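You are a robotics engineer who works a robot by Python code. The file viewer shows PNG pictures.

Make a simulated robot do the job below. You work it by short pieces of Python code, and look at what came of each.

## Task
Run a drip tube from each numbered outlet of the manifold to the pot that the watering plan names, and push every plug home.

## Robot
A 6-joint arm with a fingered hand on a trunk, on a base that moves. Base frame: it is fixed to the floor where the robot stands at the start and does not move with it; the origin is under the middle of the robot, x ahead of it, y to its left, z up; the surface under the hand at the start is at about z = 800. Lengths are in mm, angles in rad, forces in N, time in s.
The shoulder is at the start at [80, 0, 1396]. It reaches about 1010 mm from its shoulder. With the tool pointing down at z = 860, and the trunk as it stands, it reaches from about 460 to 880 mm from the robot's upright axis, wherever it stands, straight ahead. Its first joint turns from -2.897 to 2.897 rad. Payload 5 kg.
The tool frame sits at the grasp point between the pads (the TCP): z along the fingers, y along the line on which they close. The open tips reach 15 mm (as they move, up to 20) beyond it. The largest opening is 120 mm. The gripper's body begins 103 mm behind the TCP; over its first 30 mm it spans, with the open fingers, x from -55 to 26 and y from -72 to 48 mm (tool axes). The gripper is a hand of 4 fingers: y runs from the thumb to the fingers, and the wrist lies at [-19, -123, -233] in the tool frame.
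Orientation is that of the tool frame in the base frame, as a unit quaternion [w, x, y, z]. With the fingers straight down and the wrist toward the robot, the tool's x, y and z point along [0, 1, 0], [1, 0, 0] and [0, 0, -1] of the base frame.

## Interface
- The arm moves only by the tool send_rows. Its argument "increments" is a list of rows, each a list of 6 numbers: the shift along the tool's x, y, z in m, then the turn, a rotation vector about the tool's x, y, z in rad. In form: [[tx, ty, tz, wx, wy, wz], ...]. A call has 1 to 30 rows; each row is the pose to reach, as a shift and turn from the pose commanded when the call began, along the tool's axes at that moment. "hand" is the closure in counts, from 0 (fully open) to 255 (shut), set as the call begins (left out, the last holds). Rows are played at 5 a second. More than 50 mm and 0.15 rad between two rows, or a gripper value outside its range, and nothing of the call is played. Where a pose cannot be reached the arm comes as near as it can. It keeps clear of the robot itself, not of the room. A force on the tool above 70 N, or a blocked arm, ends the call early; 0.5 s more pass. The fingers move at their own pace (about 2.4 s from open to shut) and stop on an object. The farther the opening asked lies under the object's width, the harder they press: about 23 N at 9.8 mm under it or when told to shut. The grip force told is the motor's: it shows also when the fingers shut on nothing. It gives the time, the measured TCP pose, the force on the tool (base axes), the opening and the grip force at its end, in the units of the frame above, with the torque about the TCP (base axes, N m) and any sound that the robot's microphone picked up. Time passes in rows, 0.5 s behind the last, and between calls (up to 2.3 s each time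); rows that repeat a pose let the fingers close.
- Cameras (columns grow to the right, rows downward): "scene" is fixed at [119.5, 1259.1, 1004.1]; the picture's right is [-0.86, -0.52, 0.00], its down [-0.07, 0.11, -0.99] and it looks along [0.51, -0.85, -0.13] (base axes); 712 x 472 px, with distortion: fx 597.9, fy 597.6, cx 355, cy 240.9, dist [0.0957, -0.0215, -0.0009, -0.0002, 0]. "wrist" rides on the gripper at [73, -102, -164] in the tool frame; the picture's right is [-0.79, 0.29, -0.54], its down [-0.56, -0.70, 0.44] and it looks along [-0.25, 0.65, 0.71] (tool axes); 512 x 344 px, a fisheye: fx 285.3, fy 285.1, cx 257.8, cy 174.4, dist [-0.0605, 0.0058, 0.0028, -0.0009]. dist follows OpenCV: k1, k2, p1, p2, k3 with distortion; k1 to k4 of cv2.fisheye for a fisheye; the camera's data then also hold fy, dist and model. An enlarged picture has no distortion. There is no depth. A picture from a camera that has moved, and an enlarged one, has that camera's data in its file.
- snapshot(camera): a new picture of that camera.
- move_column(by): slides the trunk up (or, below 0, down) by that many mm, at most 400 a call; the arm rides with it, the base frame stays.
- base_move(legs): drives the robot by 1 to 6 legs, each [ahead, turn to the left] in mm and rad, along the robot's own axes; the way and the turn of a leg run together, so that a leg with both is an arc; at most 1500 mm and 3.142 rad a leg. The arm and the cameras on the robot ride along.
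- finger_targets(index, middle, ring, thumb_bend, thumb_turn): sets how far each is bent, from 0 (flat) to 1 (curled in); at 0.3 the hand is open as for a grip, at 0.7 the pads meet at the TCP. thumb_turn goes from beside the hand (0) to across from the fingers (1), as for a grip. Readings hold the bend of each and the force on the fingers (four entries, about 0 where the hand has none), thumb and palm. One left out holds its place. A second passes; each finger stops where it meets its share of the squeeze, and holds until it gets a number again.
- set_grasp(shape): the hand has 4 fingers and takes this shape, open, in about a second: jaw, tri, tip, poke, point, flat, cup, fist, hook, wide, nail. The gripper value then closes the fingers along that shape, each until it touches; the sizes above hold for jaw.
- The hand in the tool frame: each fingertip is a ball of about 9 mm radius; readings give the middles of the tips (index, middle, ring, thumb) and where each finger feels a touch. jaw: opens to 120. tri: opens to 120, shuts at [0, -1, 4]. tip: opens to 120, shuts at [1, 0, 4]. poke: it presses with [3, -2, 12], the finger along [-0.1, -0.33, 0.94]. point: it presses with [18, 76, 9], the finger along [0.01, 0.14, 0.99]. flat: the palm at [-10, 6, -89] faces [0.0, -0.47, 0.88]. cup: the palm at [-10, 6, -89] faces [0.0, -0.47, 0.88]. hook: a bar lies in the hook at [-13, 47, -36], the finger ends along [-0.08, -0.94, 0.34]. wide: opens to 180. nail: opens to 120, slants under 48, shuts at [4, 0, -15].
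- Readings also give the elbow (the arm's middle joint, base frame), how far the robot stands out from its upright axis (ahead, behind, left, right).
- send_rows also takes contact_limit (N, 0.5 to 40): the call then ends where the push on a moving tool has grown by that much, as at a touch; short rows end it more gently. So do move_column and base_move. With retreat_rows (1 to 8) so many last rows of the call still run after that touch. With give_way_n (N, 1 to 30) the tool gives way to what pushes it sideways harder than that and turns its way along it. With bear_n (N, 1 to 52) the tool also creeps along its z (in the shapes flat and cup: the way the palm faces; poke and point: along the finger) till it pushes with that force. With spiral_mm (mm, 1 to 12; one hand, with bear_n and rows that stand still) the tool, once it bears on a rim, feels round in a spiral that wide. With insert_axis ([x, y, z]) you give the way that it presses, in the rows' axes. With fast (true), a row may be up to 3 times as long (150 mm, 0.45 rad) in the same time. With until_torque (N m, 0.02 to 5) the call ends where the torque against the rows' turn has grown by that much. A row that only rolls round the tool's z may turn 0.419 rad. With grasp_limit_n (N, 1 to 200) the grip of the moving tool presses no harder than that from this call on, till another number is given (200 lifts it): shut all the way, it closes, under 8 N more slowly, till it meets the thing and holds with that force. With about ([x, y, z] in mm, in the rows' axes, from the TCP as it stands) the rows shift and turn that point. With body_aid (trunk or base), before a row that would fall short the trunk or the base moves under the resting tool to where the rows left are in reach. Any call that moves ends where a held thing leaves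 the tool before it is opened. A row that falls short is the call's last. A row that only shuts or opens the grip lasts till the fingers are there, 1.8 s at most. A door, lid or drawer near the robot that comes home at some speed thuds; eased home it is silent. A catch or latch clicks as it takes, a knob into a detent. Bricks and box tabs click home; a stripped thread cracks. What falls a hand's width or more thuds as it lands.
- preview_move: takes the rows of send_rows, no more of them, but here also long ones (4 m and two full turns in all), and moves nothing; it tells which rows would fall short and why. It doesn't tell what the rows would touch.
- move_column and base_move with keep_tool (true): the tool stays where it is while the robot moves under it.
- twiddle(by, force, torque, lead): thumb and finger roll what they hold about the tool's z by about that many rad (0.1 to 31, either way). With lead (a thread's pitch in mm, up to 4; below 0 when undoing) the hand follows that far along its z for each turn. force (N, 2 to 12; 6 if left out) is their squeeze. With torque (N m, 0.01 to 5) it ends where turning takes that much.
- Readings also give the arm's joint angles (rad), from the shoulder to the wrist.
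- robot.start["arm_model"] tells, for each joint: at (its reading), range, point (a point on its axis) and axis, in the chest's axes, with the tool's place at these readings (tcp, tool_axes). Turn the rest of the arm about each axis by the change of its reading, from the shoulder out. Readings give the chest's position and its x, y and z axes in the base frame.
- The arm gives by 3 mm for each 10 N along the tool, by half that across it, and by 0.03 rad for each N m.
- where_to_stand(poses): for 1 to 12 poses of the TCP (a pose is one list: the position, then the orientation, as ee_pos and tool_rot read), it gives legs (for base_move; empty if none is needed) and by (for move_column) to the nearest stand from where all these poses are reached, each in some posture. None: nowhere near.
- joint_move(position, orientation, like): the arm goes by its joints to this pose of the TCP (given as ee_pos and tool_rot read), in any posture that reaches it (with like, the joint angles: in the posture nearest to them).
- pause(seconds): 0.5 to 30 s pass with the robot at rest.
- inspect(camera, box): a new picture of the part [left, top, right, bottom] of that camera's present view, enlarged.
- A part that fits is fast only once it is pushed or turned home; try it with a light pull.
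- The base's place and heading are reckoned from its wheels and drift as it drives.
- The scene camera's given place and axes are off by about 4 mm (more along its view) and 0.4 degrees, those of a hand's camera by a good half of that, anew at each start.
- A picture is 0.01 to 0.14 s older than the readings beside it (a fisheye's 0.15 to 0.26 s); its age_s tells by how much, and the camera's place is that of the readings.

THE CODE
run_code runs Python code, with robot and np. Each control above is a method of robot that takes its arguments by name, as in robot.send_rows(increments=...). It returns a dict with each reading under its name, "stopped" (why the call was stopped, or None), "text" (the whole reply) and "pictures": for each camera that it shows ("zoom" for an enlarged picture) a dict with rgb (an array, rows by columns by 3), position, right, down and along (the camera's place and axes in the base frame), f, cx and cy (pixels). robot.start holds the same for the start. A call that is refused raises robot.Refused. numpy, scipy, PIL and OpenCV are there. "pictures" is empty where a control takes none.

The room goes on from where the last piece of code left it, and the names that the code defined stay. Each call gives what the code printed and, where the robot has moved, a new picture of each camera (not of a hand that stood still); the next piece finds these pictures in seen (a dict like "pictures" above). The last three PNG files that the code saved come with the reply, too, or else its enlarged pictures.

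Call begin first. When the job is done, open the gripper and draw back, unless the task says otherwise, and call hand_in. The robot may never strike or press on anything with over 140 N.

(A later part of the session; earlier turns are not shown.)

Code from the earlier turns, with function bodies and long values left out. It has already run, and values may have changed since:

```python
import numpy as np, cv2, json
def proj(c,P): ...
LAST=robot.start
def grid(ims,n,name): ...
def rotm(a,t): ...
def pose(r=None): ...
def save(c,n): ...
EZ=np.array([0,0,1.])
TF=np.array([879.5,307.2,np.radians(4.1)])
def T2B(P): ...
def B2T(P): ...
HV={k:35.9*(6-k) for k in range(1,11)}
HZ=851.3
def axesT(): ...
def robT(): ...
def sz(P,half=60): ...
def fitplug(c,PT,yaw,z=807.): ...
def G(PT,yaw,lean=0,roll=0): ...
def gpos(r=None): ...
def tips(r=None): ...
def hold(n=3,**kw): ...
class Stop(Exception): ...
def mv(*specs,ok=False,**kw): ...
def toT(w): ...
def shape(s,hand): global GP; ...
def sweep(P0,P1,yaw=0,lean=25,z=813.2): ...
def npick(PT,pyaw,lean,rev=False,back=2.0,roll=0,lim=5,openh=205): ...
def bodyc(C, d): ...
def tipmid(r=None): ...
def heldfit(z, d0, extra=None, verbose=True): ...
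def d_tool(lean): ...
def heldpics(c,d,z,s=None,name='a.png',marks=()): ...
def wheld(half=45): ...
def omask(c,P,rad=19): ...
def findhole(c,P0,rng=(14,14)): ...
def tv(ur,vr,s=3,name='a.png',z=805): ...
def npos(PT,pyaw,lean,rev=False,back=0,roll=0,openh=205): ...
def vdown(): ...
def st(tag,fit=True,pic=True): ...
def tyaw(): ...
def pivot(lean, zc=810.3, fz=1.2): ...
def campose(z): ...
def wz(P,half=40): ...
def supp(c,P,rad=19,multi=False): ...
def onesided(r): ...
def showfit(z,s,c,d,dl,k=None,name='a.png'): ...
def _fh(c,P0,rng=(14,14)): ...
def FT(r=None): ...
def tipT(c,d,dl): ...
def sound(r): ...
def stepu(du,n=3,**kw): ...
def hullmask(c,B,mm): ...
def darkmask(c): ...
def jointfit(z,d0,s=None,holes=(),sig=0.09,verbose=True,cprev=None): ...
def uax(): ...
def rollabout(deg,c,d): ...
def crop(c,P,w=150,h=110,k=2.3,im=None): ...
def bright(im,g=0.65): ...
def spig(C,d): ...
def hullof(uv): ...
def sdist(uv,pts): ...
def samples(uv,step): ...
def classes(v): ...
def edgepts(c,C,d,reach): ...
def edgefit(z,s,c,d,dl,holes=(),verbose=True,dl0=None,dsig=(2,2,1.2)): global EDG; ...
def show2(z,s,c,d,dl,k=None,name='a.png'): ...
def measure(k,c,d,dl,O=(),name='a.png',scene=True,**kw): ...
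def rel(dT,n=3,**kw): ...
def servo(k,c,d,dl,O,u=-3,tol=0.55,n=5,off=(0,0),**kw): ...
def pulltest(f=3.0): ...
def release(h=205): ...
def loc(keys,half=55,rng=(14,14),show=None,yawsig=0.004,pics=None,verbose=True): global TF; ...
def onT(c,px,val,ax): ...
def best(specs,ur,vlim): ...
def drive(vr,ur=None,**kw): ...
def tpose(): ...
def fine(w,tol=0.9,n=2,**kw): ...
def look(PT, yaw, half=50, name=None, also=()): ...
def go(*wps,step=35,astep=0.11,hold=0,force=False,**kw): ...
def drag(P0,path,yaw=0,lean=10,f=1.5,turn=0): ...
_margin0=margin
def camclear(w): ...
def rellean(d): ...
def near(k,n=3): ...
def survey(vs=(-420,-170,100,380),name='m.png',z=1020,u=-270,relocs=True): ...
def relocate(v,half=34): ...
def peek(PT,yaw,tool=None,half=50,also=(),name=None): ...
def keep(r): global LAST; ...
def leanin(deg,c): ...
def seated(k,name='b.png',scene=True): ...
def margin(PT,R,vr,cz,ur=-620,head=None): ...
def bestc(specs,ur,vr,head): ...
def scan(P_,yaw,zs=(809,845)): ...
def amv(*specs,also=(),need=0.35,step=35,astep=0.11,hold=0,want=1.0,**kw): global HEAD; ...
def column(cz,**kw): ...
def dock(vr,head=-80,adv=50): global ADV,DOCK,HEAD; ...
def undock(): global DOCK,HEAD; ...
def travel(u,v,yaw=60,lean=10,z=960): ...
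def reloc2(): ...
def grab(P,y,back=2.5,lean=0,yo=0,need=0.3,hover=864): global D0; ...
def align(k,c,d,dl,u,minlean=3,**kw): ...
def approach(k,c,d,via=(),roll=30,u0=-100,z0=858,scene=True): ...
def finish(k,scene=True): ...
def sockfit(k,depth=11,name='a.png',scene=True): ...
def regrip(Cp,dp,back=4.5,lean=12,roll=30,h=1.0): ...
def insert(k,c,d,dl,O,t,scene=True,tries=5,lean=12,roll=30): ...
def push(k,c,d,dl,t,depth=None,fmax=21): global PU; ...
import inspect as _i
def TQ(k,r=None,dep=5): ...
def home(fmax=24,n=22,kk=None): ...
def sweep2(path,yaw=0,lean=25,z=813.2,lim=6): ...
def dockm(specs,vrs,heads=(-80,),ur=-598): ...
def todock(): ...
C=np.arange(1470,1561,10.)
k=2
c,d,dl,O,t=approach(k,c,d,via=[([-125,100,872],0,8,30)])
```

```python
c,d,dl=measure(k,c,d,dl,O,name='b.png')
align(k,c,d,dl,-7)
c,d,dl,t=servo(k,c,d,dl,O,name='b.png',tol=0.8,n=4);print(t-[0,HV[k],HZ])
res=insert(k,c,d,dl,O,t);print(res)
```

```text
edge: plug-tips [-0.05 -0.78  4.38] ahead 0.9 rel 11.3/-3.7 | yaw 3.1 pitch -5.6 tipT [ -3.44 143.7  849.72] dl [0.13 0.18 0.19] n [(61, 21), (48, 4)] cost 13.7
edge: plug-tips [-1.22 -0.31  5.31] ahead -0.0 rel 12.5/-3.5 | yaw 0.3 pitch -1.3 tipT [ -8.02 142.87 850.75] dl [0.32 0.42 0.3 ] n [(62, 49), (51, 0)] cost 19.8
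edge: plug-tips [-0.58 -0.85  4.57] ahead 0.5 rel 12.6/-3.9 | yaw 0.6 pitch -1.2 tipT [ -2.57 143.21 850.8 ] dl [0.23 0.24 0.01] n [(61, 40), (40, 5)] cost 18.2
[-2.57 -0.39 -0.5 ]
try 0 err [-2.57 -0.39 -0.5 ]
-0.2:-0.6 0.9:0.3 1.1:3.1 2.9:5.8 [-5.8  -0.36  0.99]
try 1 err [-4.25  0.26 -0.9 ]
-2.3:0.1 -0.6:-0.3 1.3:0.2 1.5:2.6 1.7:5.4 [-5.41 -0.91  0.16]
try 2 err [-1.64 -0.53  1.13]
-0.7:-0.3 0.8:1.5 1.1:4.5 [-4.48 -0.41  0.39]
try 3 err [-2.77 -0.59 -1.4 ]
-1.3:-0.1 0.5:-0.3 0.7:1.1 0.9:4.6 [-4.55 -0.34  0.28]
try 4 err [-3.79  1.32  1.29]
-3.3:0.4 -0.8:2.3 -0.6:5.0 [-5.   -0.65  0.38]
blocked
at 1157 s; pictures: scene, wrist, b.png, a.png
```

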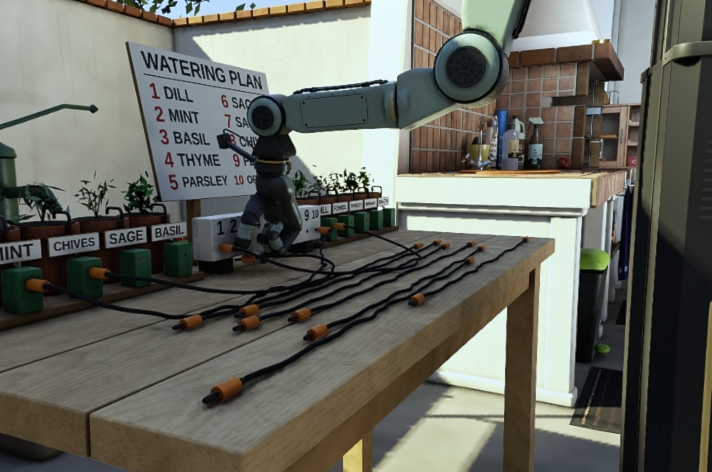

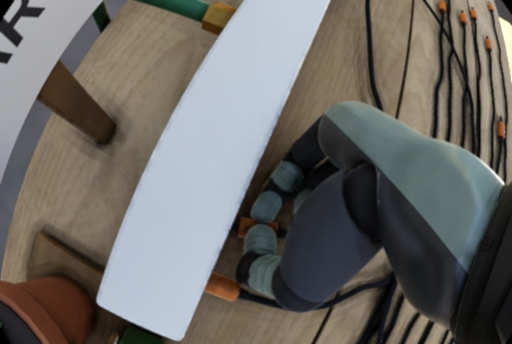

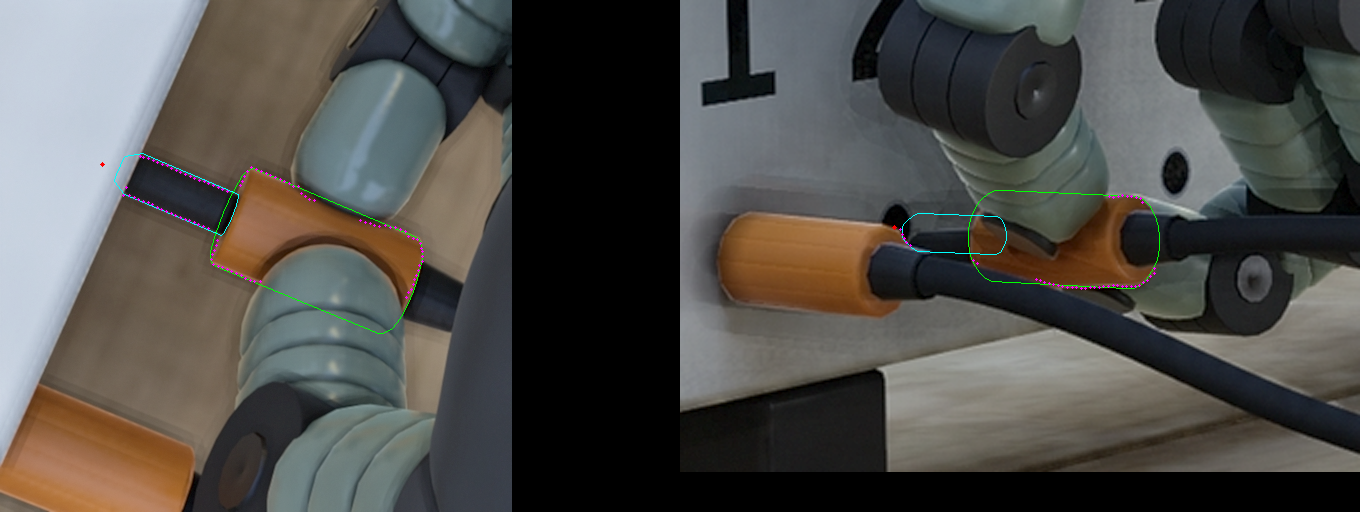

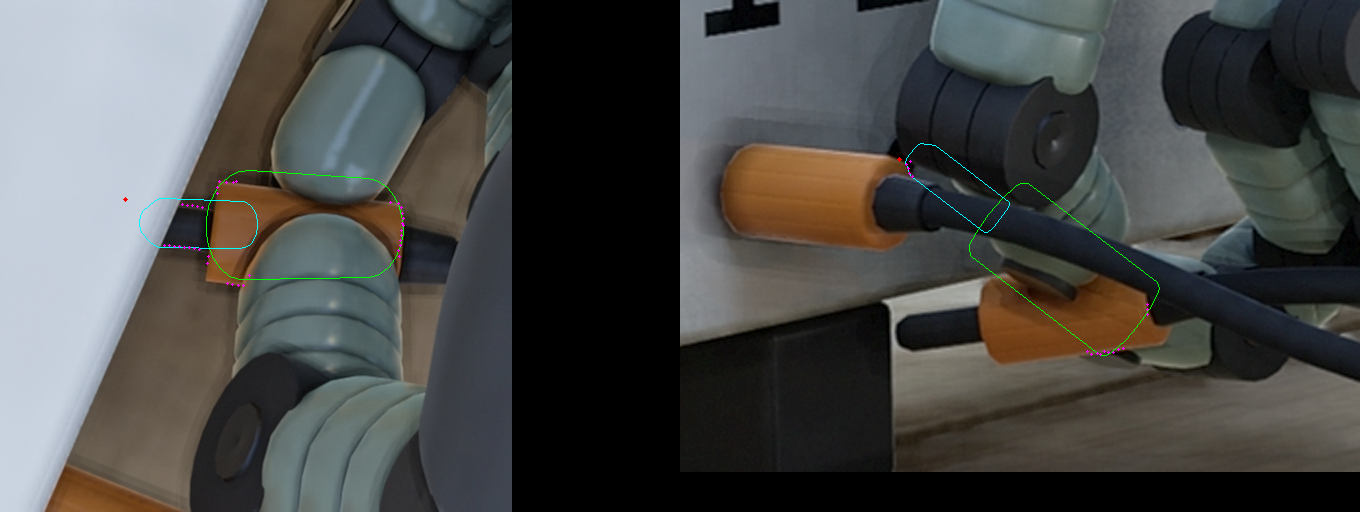

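```python
print(gpos(),tips(),FT(),LAST['opening'],LAST['finger forces'])
r=rel([-12,-3,2],1,step=5);r=rel([-45,-12,2],2,step=8);print(gpos(),FT(),LAST['opening'],LAST['grip_force'],r['stopped'])
z=wheld();s=sz(T2B(gpos()));grid([z['rgb'],bright(s['rgb'])],2,'a.png')
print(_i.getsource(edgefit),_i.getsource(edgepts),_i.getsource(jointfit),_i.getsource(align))
```

```text
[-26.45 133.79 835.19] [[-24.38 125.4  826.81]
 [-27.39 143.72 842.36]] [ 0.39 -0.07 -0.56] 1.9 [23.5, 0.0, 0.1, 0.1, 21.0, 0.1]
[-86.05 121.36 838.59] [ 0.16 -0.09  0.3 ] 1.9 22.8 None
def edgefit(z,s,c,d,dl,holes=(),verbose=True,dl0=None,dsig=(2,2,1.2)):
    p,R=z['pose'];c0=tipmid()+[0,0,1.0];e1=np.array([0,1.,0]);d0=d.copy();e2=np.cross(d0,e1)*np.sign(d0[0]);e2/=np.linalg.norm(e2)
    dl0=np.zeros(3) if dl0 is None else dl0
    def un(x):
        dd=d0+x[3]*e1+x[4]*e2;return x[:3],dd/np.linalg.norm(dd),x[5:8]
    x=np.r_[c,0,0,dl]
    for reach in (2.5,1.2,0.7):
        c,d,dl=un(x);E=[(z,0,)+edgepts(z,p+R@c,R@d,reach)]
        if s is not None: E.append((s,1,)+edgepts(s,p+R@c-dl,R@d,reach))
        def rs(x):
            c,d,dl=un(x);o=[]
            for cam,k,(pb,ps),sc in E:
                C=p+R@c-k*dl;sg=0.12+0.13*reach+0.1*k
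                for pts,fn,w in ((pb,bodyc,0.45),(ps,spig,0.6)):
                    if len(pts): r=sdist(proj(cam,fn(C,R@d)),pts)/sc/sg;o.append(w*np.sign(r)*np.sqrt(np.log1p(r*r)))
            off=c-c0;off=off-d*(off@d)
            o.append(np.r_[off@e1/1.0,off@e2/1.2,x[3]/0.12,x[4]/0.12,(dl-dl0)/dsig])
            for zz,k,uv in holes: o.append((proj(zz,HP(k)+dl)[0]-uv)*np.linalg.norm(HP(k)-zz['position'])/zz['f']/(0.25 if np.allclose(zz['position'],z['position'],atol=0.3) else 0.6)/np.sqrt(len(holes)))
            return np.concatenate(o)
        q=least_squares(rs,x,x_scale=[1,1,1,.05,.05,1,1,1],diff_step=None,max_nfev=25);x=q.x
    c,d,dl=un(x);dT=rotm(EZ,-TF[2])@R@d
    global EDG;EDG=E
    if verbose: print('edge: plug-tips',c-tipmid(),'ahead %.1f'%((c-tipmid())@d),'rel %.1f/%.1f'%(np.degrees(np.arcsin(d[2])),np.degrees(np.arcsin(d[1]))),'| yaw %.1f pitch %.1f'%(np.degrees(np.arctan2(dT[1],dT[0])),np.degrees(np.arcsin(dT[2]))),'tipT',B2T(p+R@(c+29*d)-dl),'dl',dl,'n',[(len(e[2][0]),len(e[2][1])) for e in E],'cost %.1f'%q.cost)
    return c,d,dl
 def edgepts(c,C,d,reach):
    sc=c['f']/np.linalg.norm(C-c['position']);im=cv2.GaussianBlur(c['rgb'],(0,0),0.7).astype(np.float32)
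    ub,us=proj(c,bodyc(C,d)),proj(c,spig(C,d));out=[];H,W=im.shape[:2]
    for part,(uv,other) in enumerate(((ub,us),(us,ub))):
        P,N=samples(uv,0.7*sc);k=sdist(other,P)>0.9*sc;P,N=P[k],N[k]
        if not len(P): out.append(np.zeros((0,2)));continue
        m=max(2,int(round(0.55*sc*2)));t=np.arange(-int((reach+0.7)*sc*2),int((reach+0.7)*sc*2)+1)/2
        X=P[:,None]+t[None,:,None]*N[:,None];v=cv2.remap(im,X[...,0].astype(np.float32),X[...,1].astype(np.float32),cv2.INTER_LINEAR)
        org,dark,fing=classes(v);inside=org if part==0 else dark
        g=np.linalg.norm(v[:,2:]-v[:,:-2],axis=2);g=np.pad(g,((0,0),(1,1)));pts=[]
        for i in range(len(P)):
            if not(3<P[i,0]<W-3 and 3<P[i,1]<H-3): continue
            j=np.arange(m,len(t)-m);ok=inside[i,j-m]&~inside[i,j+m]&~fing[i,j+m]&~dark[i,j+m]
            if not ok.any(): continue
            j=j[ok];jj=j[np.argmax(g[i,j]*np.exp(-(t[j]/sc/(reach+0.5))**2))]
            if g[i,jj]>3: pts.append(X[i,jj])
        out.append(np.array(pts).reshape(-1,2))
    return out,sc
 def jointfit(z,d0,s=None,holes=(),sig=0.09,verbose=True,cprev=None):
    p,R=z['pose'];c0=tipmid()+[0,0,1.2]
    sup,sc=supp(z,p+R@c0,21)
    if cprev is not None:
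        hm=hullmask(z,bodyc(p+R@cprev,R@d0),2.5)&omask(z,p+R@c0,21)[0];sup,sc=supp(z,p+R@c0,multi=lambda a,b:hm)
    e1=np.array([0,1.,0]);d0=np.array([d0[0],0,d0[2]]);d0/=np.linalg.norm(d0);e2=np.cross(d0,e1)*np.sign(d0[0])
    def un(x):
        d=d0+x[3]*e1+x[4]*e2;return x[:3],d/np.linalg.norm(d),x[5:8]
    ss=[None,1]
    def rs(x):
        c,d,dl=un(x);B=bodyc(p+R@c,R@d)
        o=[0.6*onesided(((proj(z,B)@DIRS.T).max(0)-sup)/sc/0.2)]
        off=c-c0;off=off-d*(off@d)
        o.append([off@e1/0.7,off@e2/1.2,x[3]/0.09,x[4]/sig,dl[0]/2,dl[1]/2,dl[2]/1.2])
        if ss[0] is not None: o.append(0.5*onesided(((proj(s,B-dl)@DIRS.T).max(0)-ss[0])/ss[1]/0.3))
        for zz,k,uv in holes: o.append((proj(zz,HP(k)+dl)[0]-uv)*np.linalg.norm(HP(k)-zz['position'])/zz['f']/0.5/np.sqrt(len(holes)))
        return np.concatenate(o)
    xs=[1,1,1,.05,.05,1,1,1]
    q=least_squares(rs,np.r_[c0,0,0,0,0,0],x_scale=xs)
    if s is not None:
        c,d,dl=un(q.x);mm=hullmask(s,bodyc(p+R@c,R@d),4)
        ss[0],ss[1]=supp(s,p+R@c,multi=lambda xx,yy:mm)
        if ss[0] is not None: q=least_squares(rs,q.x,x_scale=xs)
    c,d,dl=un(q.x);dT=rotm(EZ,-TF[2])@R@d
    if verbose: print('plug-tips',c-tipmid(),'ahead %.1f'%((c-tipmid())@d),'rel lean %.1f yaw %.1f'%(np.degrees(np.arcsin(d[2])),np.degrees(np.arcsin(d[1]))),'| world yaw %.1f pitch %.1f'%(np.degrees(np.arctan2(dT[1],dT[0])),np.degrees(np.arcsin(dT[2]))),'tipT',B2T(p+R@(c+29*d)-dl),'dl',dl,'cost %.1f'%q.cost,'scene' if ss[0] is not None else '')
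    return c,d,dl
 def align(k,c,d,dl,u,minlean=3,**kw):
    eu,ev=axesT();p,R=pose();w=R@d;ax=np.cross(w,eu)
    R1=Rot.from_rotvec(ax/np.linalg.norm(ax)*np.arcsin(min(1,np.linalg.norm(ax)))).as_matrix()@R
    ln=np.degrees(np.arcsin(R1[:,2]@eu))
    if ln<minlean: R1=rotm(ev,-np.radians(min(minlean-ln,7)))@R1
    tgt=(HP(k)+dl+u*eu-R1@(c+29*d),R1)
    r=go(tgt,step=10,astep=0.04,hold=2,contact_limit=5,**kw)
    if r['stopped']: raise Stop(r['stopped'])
at 1163 s; pictures: scene, wrist, a.png
```

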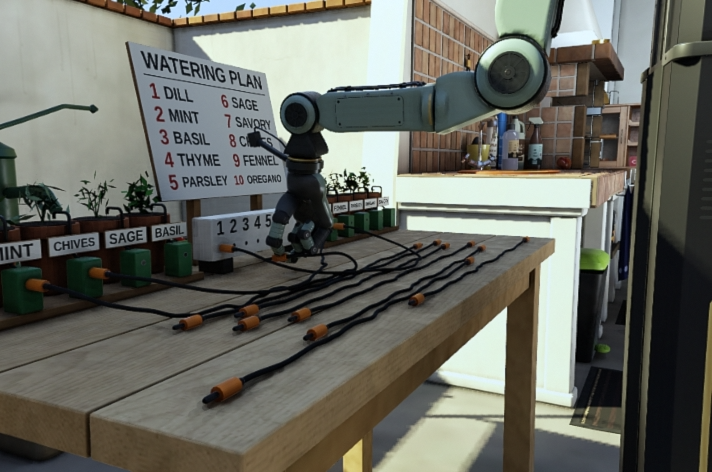

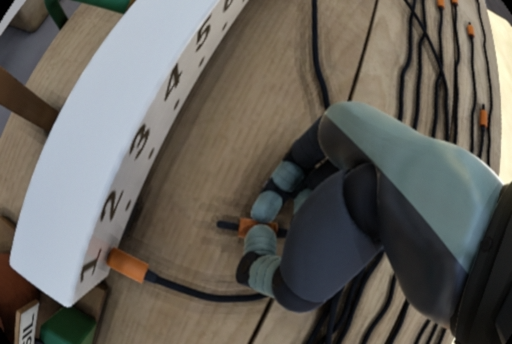

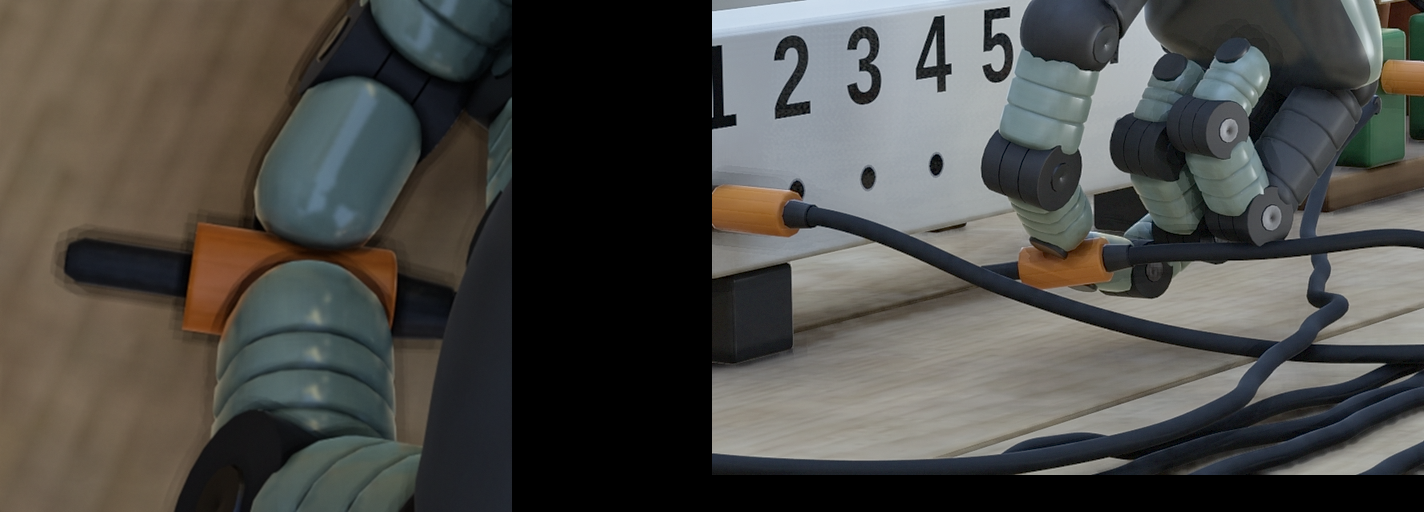

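```python
def laydown(u,v,yaw=0):
    amv(([u,v,838],yaw,2,0),also=[([u,v,812],yaw,2,0)],step=10,astep=0.06,need=0.2,hold=1)
    r=rel([0,0,-24],1,step=3,contact_limit=2);print('down',gpos(),FT(),r['stopped'])
    r=hold(4,hand=205,grasp_limit_n=200)
    r=rel([0,0,50],2,step=15);print(r['stopped'])
laydown(-80,95)
z=wz(T2B([-75,95,807]),60);save(z['rgb'],'a.png')
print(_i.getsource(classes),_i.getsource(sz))
```

```text
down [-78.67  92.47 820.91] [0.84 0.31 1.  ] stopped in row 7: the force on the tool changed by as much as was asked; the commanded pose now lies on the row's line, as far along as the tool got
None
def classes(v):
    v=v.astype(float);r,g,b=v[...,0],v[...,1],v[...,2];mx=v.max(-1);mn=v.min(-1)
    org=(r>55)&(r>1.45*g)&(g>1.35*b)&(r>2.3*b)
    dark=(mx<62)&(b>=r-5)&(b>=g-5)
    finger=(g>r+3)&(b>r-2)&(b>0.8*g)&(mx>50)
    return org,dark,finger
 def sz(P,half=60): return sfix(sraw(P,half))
at 1174 s; pictures: scene, wrist, a.png
```

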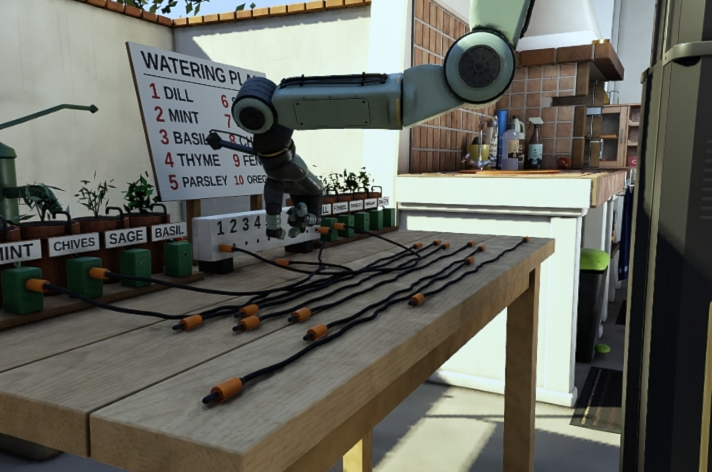

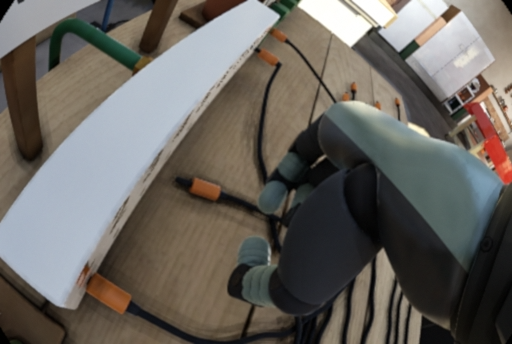

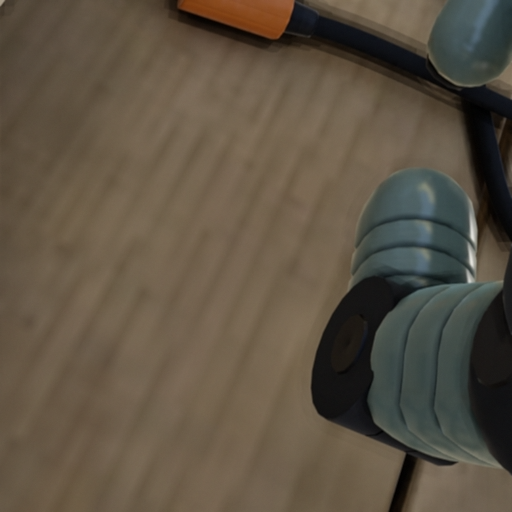

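```python
mv(([-125,40,885],0,8),hold=2);relocate(40,40)
im=tv((-330,10),(-170,220),s=2.2,name=None)
z=wz(T2B([-55,35,807]),50);P,y,e,im2=fitplug(z,[-55,35],10)
s=sz(T2B([-100,35,807]),110)
grid([im,im2,bright(s['rgb'])],2,'a.png')
```

```text
loc [2, 3, 2, 3, 4] shift [-0.15  2.36] yaw 6.24 maxres 0.3
plug [-41.31  49.65 807.  ] yaw 15.3 rms 0.25
at 1175 s; pictures: scene, wrist, a.png
```

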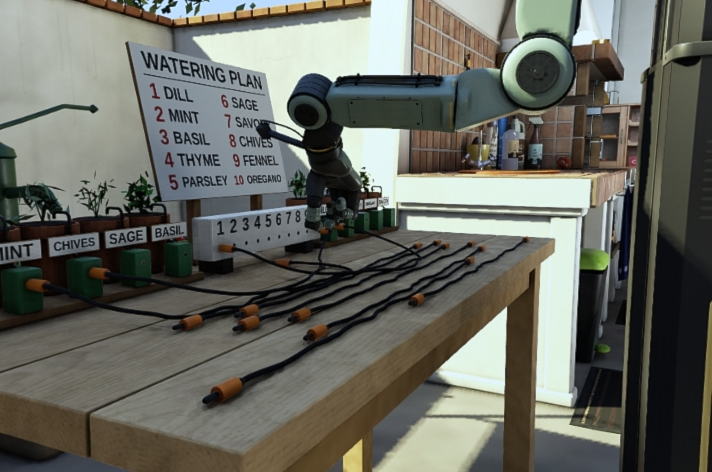

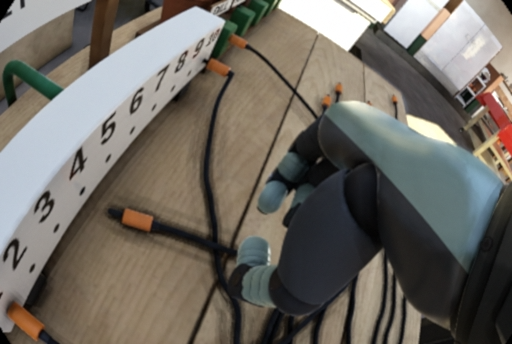

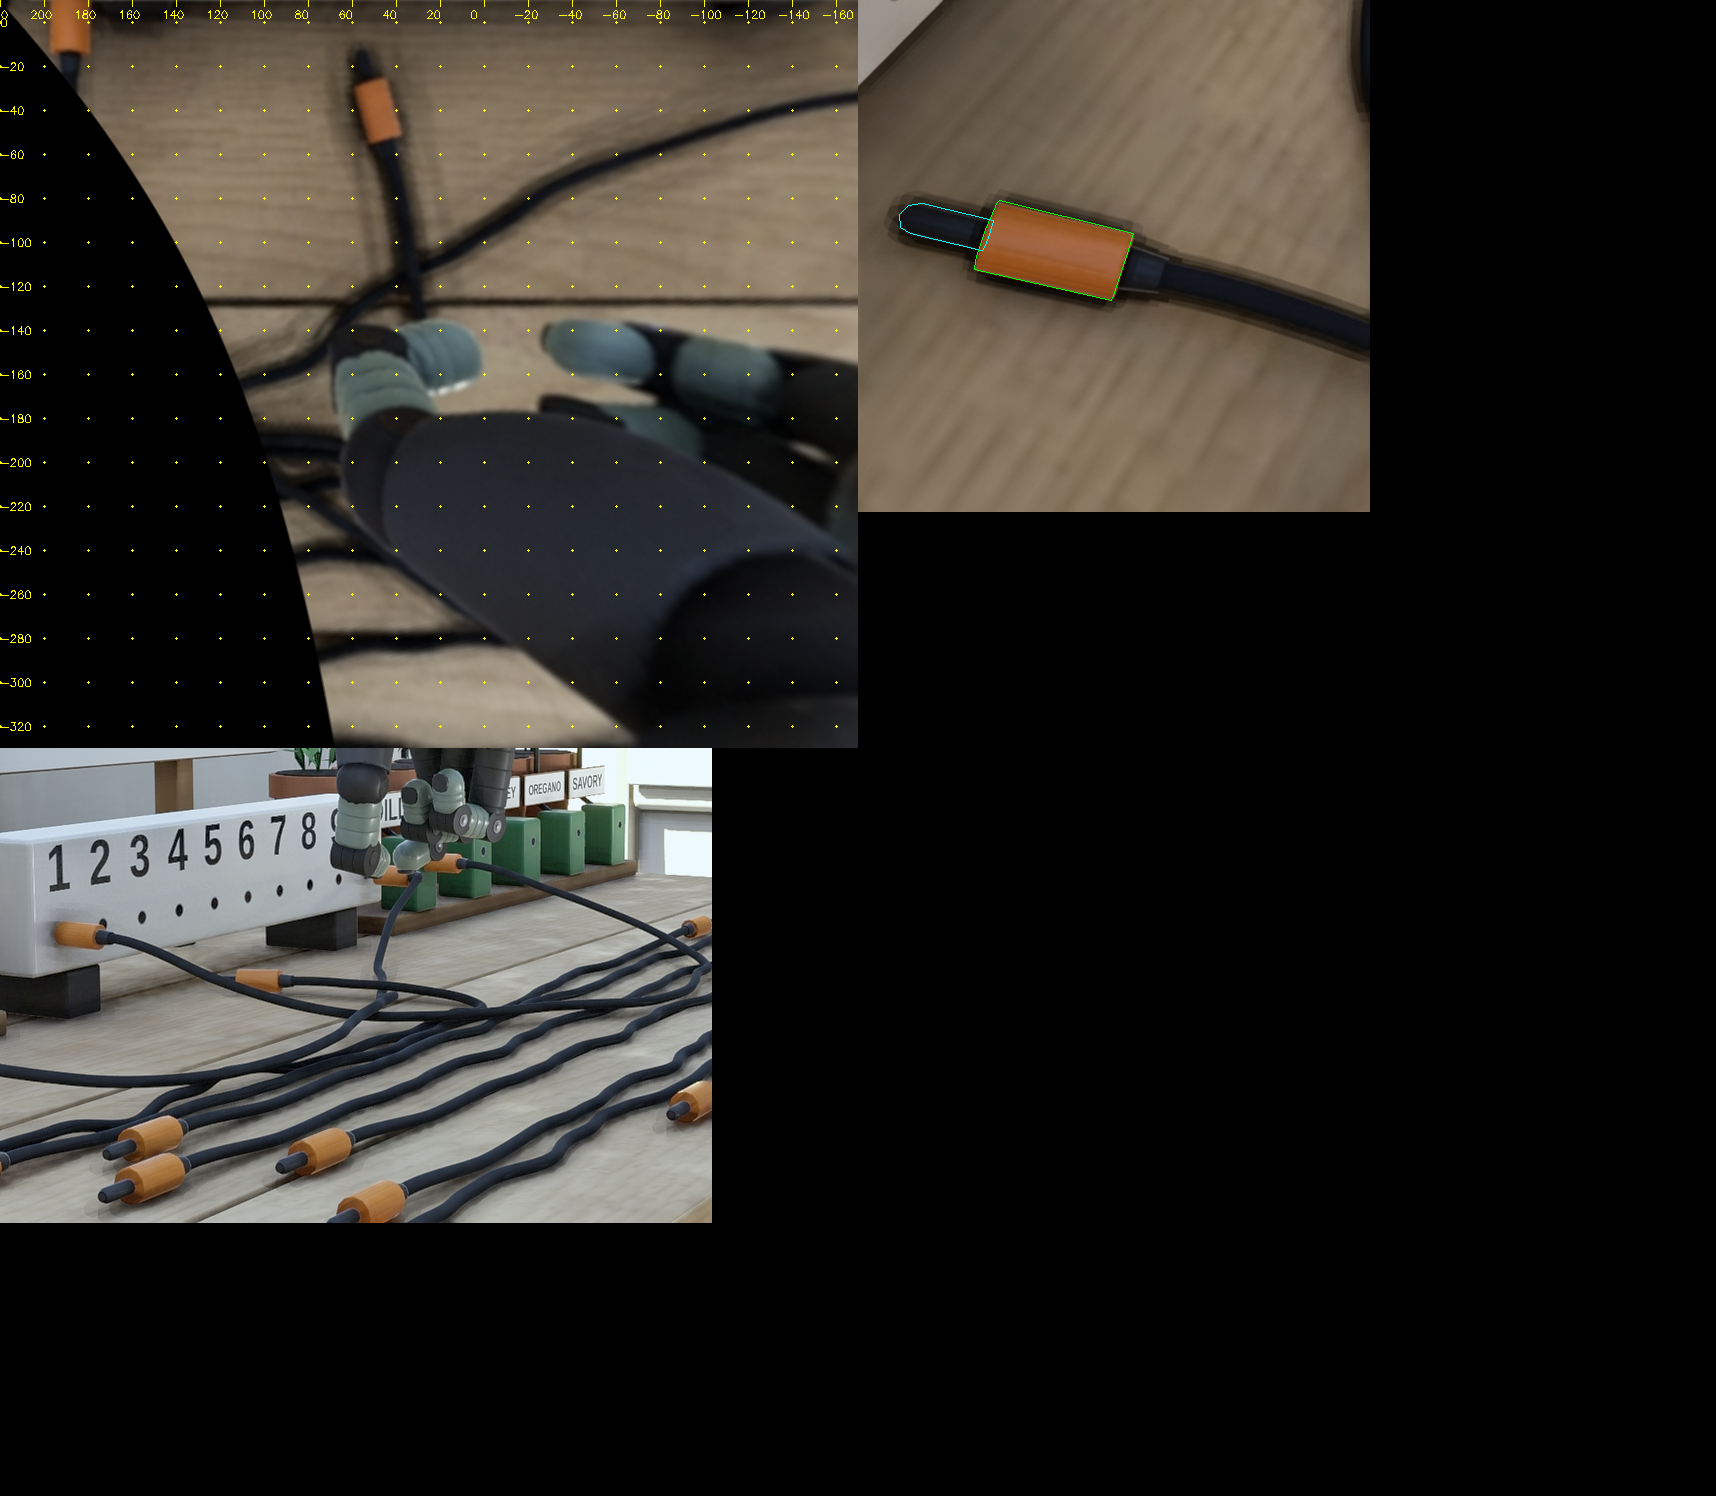

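```python
def edgepts(c,C,d,reach):
    sc=c['f']/np.linalg.norm(C-c['position']);im=cv2.GaussianBlur(c['rgb'],(0,0),0.7).astype(np.float32)
    ub,us=proj(c,bodyc(C,d)),proj(c,spig(C,d));out=[];H,W=im.shape[:2];far=np.linalg.norm(C-c['position'])>420
    for part,(uv,other) in enumerate(((ub,us),(us,ub))):
        P,N=samples(uv,0.7*sc);k=sdist(other,P)>(2.0 if part and far else 0.9)*sc;P,N=P[k],N[k]
        if not len(P): out.append(np.zeros((0,2)));continue
        rc=reach*(1.3 if part and far else 1);m=max(2,int(round(0.55*sc*2)));t=np.arange(-int((rc+0.7)*sc*2),int((rc+0.7)*sc*2)+1)/2
        X=P[:,None]+t[None,:,None]*N[:,None];v=cv2.remap(im,X[...,0].astype(np.float32),X[...,1].astype(np.float32),cv2.INTER_LINEAR)
        org,dark,fing=classes(v);inside=org if part==0 else dark;lum=v.mean(-1)
        g=np.linalg.norm(v[:,2:]-v[:,:-2],axis=2);g=np.pad(g,((0,0),(1,1)));pts=[]
        for i in range(len(P)):
            if not(3<P[i,0]<W-3 and 3<P[i,1]<H-3): continue
            j=np.arange(m,len(t)-m)
            if part and far: ok=dark[i,j-m]&(lum[i,j+m]>1.25*lum[i,j-m]+4)&~org[i,j+m]
            else: ok=inside[i,j-m]&~inside[i,j+m]&~fing[i,j+m]&~dark[i,j+m]
            if not ok.any(): continue
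            j=j[ok];jj=j[np.argmax(g[i,j]*np.exp(-(t[j]/sc/(rc+0.5))**2))]
            if g[i,jj]>(1.5 if part and far else 3): pts.append(X[i,jj])
        out.append(np.array(pts).reshape(-1,2))
    return out,sc
c,d,y=grab([-41.3,49.6],15.3,back=3.5,yo=-5,hover=875)
print(c,d,gpos())
```

```text
plug [-41.24  48.63 807.  ] yaw 15.1 rms 0.14
bear [809.55 811.65] [-0.06, -0.15, 1.19] [3.8, 0.0, 0.0, 0.1, 0.1, 0.0]
shut 9.8 4.6 [808.76 811.53] [-0.15, -0.88, 3.05]
edge: plug-tips [ 1.21 -0.2   3.17] ahead 1.1 rel -2.6/-8.4 | yaw 18.2 pitch 2.4 tipT [-14.45  57.4  835.48] dl [0. 0. 0.] n [(71, 44)] cost 10.3
held 6.2 23.4
[  5.31  -2.   -13.18] [ 0.99 -0.15 -0.05] [-44.19  47.78 836.19]
at 1189 s; pictures: scene, wrist, g.png
```

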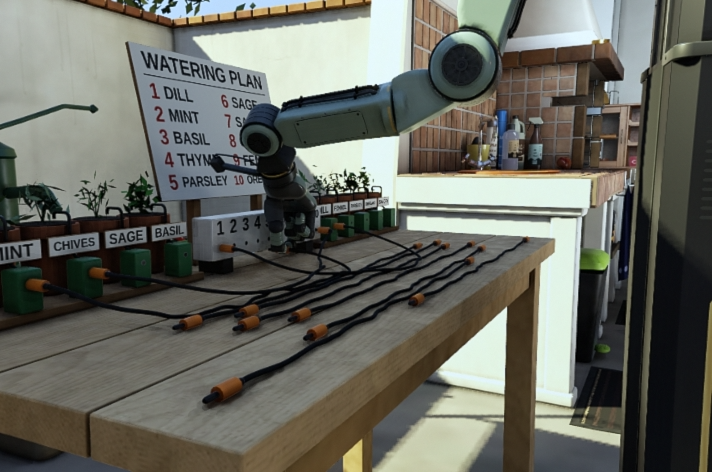

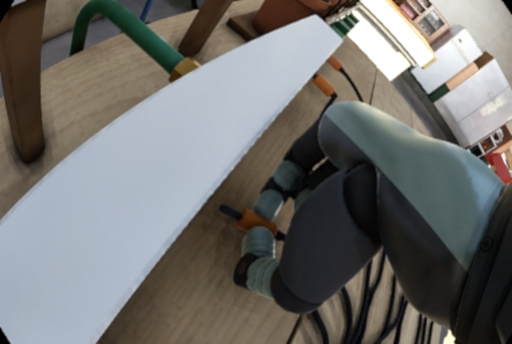

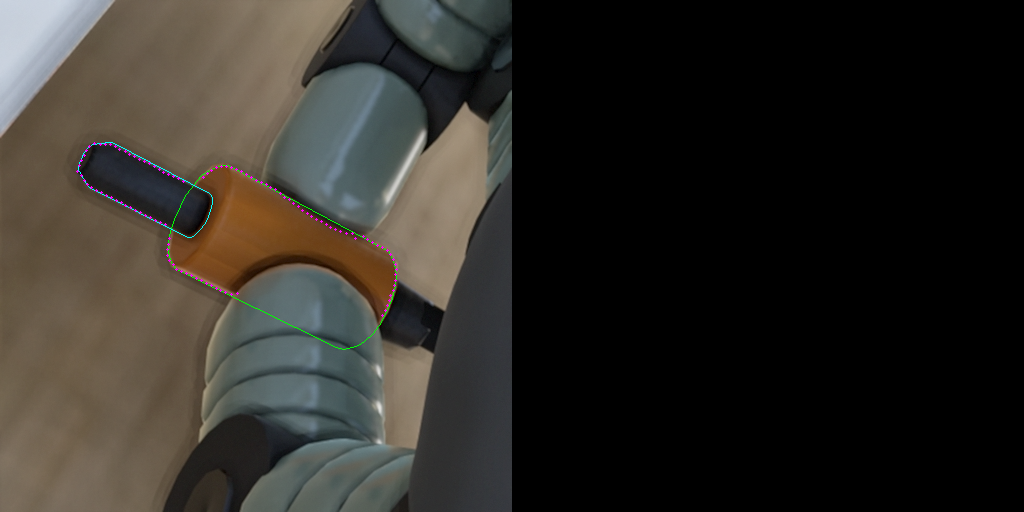

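```python
def servo(k,c,d,dl,O,u=-3,tol=0.55,n=5,off=(0,0),**kw):
    for i in range(n):
        c,d,dl=measure(k,c,d,dl,O,**kw);p,R=EDG[0][0]['pose'];t=B2T(p+R@(c+29*d)-dl)
        e=np.array([u,HV[k]+off[0],HZ+off[1]])-t
        if np.hypot(e[1],e[2])<tol and abs(e[0])<1.8 or i==n-1: break
        if np.hypot(e[1],e[2])>6 or abs((R@d)[2])>0.27: raise Stop('fit doubtful %s'%e)
        rel(e*np.array([1,0.9,0.9]))
    return c,d,dl,t
c,d,dl,O,t=approach(k,c,d,via=[([-62,60,860],10,3,0),([-70,140,885],5,5,5),([-75,235,888],5,6,10),([-85,170,880],0,8,25)],u0=-90)
```

```text
loc [2, 3] shift [0.33 0.03] yaw 6.24 maxres 0.2
edge: plug-tips [ 0.54 -0.24  4.42] ahead 0.9 rel 5.1/-3.7 | yaw 1.8 pitch 4.7 tipT [-58.13 147.25 858.73] dl [-0.11  0.09  0.54] n [(72, 48), (50, 32)] cost 15.6
edge: plug-tips [ 0.61 -0.66  4.73] ahead 1.4 rel 9.2/-3.8 | yaw 1.9 pitch -3.8 tipT [-12.24 146.02 849.83] dl [ 0.14  0.14 -0.22] n [(65, 48), (51, 30)] cost 21.2
tip err [-3.59  1.42 -2.09]
at 1210 s; pictures: scene, wrist, b.png, a.png
```

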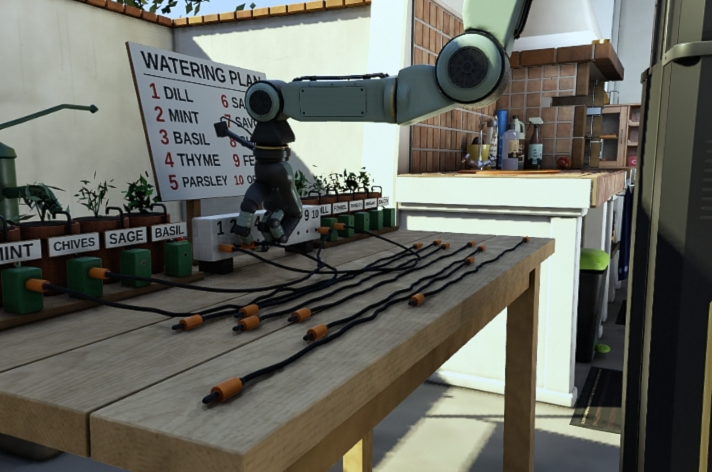

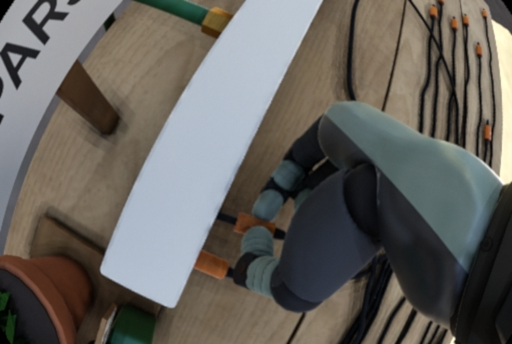

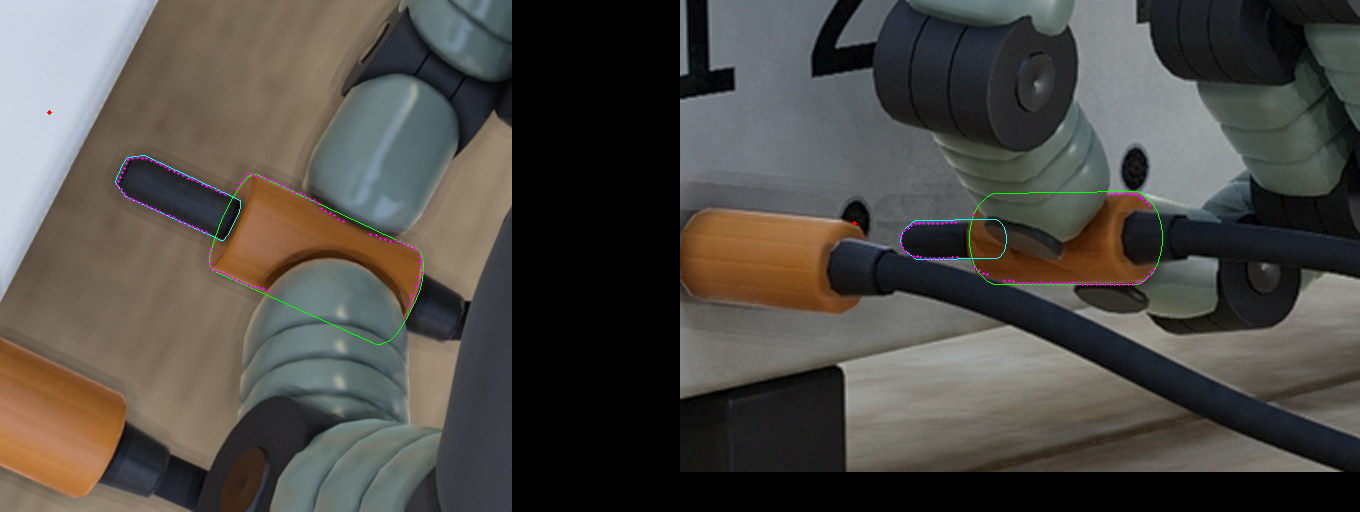

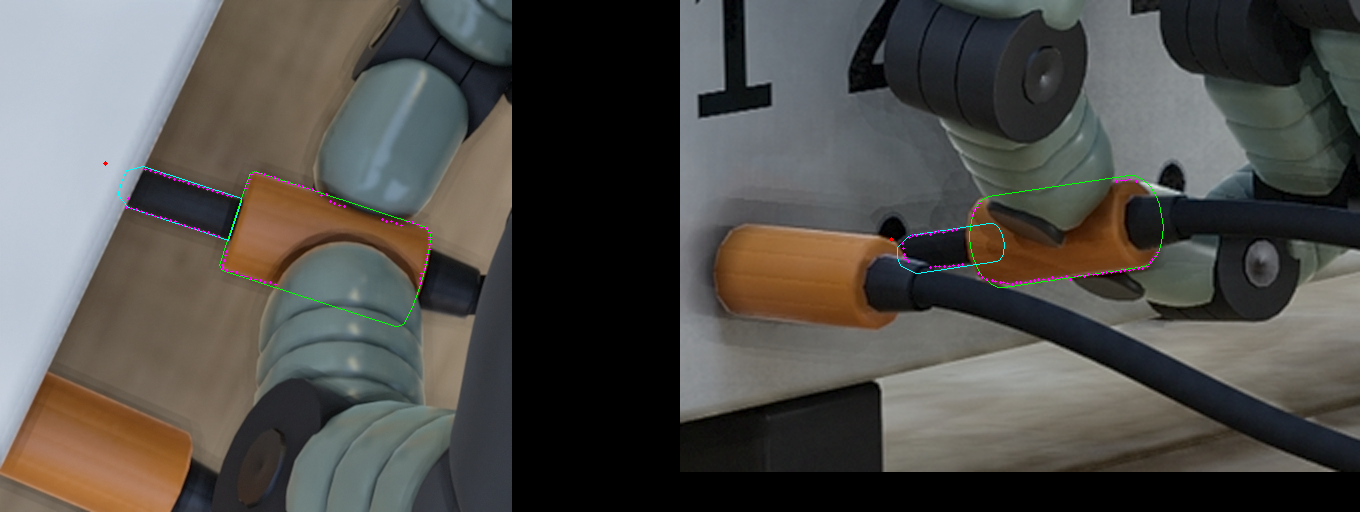

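```python
for i in range(2):
    c,d,dl=measure(k,c,d,dl,O,name='a.png');print(LAST['opening'],FT(),TQ(k,dep=-30));hold(4)
```

```text
edge: plug-tips [ 0.44 -1.35  5.26] ahead 2.6 rel 22.7/-4.8 | yaw 8.1 pitch -11.0 tipT [ -3.84 145.95 848.54] dl [0.01 0.08 0.05] n [(61, 41), (51, 21)] cost 21.8
5.6 [-0.25 -0.17 -0.35] [-3.54 -9.69  1.63]
edge: plug-tips [ 0.28 -1.33  5.21] ahead 2.4 rel 23.0/-5.0 | yaw 8.4 pitch -11.2 tipT [ -4.17 145.98 848.53] dl [0.06 0.12 0.02] n [(61, 41), (51, 23)] cost 21.1
5.5 [-0.08 -0.46 -0.31] [-18.09 -29.76  32.81]
at 1214 s; pictures: scene, wrist, a.png
```

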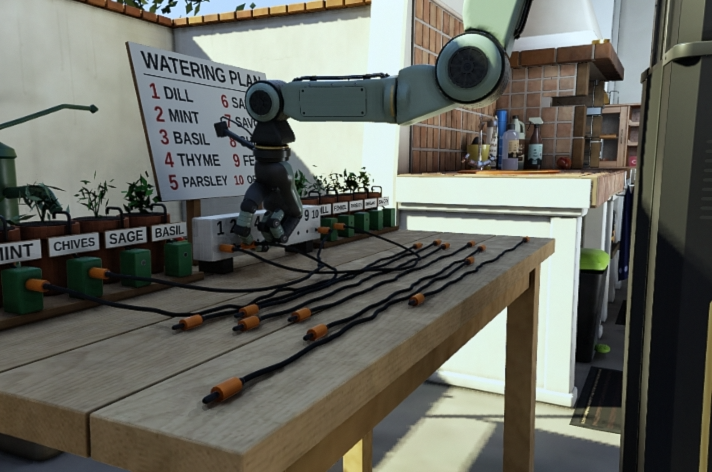

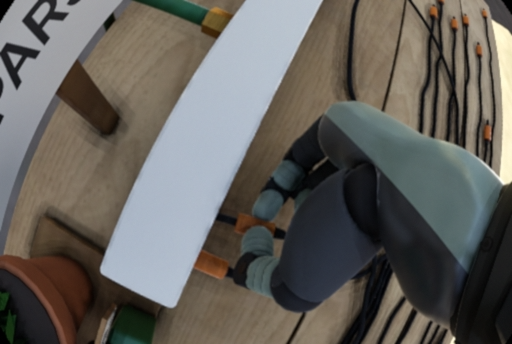

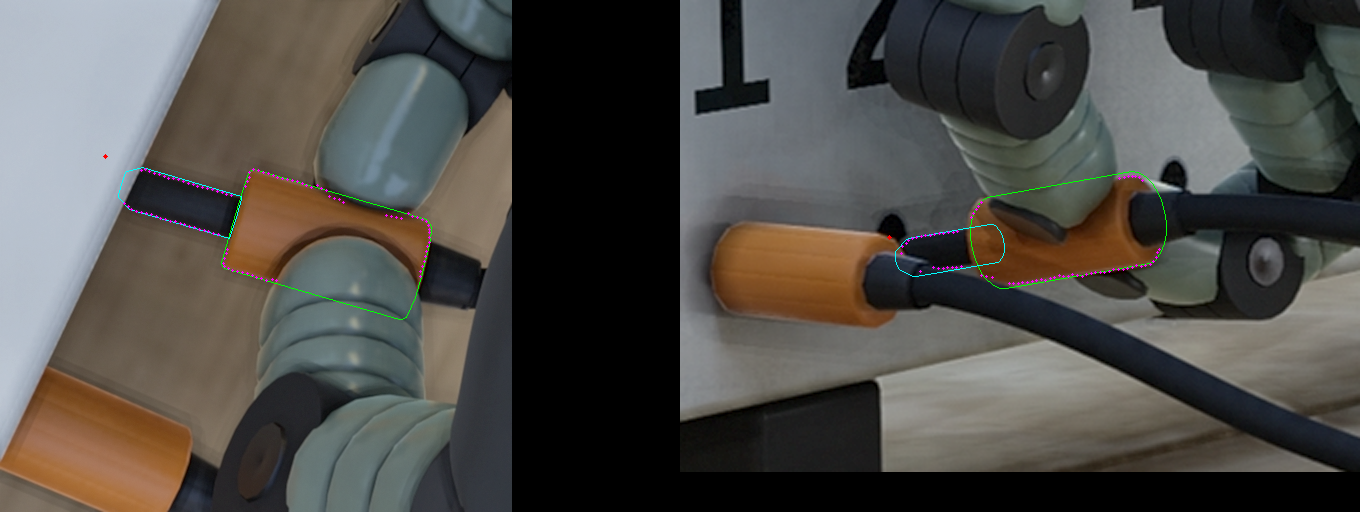

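```python
def rollabout(deg,Pt,ax,shift=np.zeros(3)):
    p,R=pose();Q=rotm(ax,np.radians(deg))
    r=go((Pt+Q@(p-Pt)+rotm(EZ,TF[2])@np.array(shift,float),Q@R),step=8,astep=0.05,hold=2,contact_limit=4,force=True)
    if r['stopped']: raise Stop(r['stopped'])
p,R=pose();rollabout(-17,p+R@c,axesT()[0],[-7,-1,1])
hold(6)
z=wheld();c,d,dl_=jointfit(z,d,None,verbose=True,sig=0.12,cprev=c)
c,d,dl=measure(k,c,d,dl,O,name='a.png');c,d,dl=measure(k,c,d,dl,O,name='a.png');print(LAST['opening'],FT())
```

```text
plug-tips [-0.08 -1.43  5.16] ahead 2.1 rel lean 24.1 yaw -3.4 | world yaw 3.6 pitch -14.7 tipT [ -9.77 142.58 848.93] dl [0. 0. 0.] cost 15.8 
edge: plug-tips [-0.4  -1.11  5.7 ] ahead 1.9 rel 22.1/-5.5 | yaw 5.1 pitch -12.3 tipT [ -9.52 143.12 848.64] dl [-0.27  0.02  0.85] n [(63, 50), (52, 32)] cost 22.9
edge: plug-tips [-0.38 -1.12  5.68] ahead 1.9 rel 22.1/-5.4 | yaw 5.1 pitch -12.4 tipT [ -9.45 143.11 848.55] dl [-0.31 -0.    0.92] n [(62, 50), (51, 32)] cost 22.6
5.2 [ 0.21 -0.39 -0.22]
at 1218 s; pictures: scene, wrist, a.png
```

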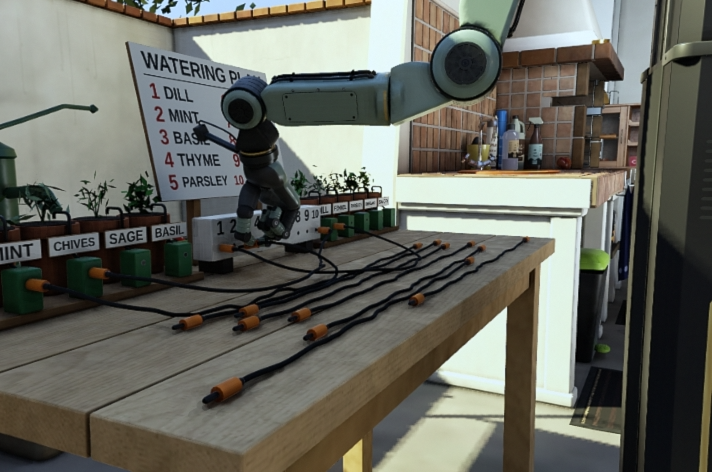

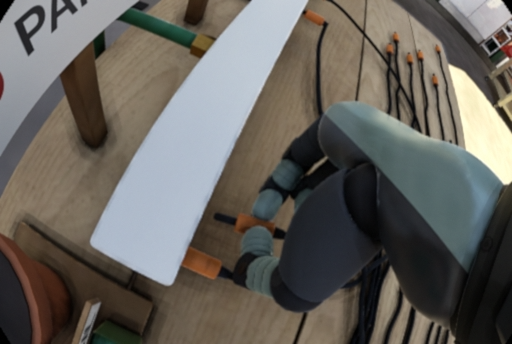

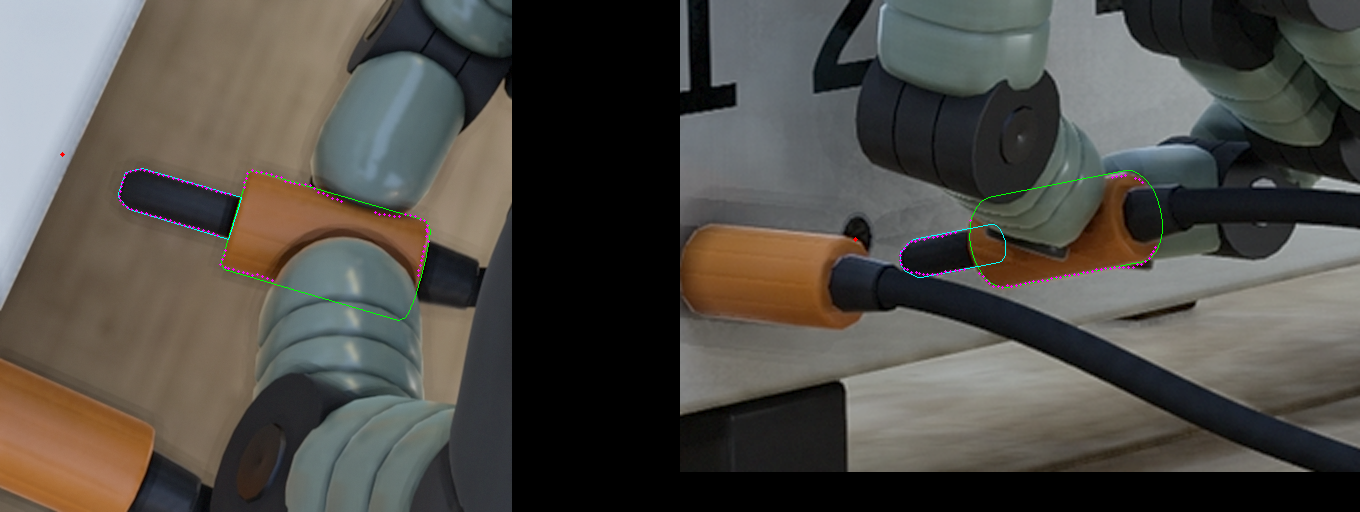

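```python
align(k,c,d,dl,-8);hold(4)
c,d,dl=measure(k,c,d,dl,O,name='a.png')
c,d,dl,t=servo(k,c,d,dl,O,name='a.png',tol=0.7,n=3);print(t-[0,HV[k],HZ],LAST['opening'])
```

```text
edge: plug-tips [-0.34 -0.97  5.86] ahead 2.0 rel 22.8/-4.6 | yaw -0.8 pitch -1.0 tipT [ -8.78 140.9  852.01] dl [-0.02  0.15  0.5 ] n [(61, 50), (46, 25)] cost 18.8
edge: plug-tips [-0.23 -0.98  5.93] ahead 2.1 rel 22.3/-4.1 | yaw -1.4 pitch -0.5 tipT [ -8.77 140.57 852.48] dl [0.09 0.18 0.25] n [(64, 50), (40, 24)] cost 19.9
edge: plug-tips [ 0.32 -1.    5.53] ahead 2.4 rel 21.7/-3.3 | yaw -2.2 pitch -0.2 tipT [ -3.58 144.21 851.74] dl [-0.09 -0.03  0.19] n [(62, 50), (24, 19)] cost 18.2
edge: plug-tips [ 0.32 -1.05  5.73] ahead 2.6 rel 22.3/-4.6 | yaw -0.9 pitch -0.6 tipT [ -3.03 143.61 851.39] dl [-0.31 -0.2   0.4 ] n [(64, 50), (26, 20)] cost 20.8
[-3.03  0.01  0.09] 5.6
at 1228 s; pictures: scene, wrist, a.png
```

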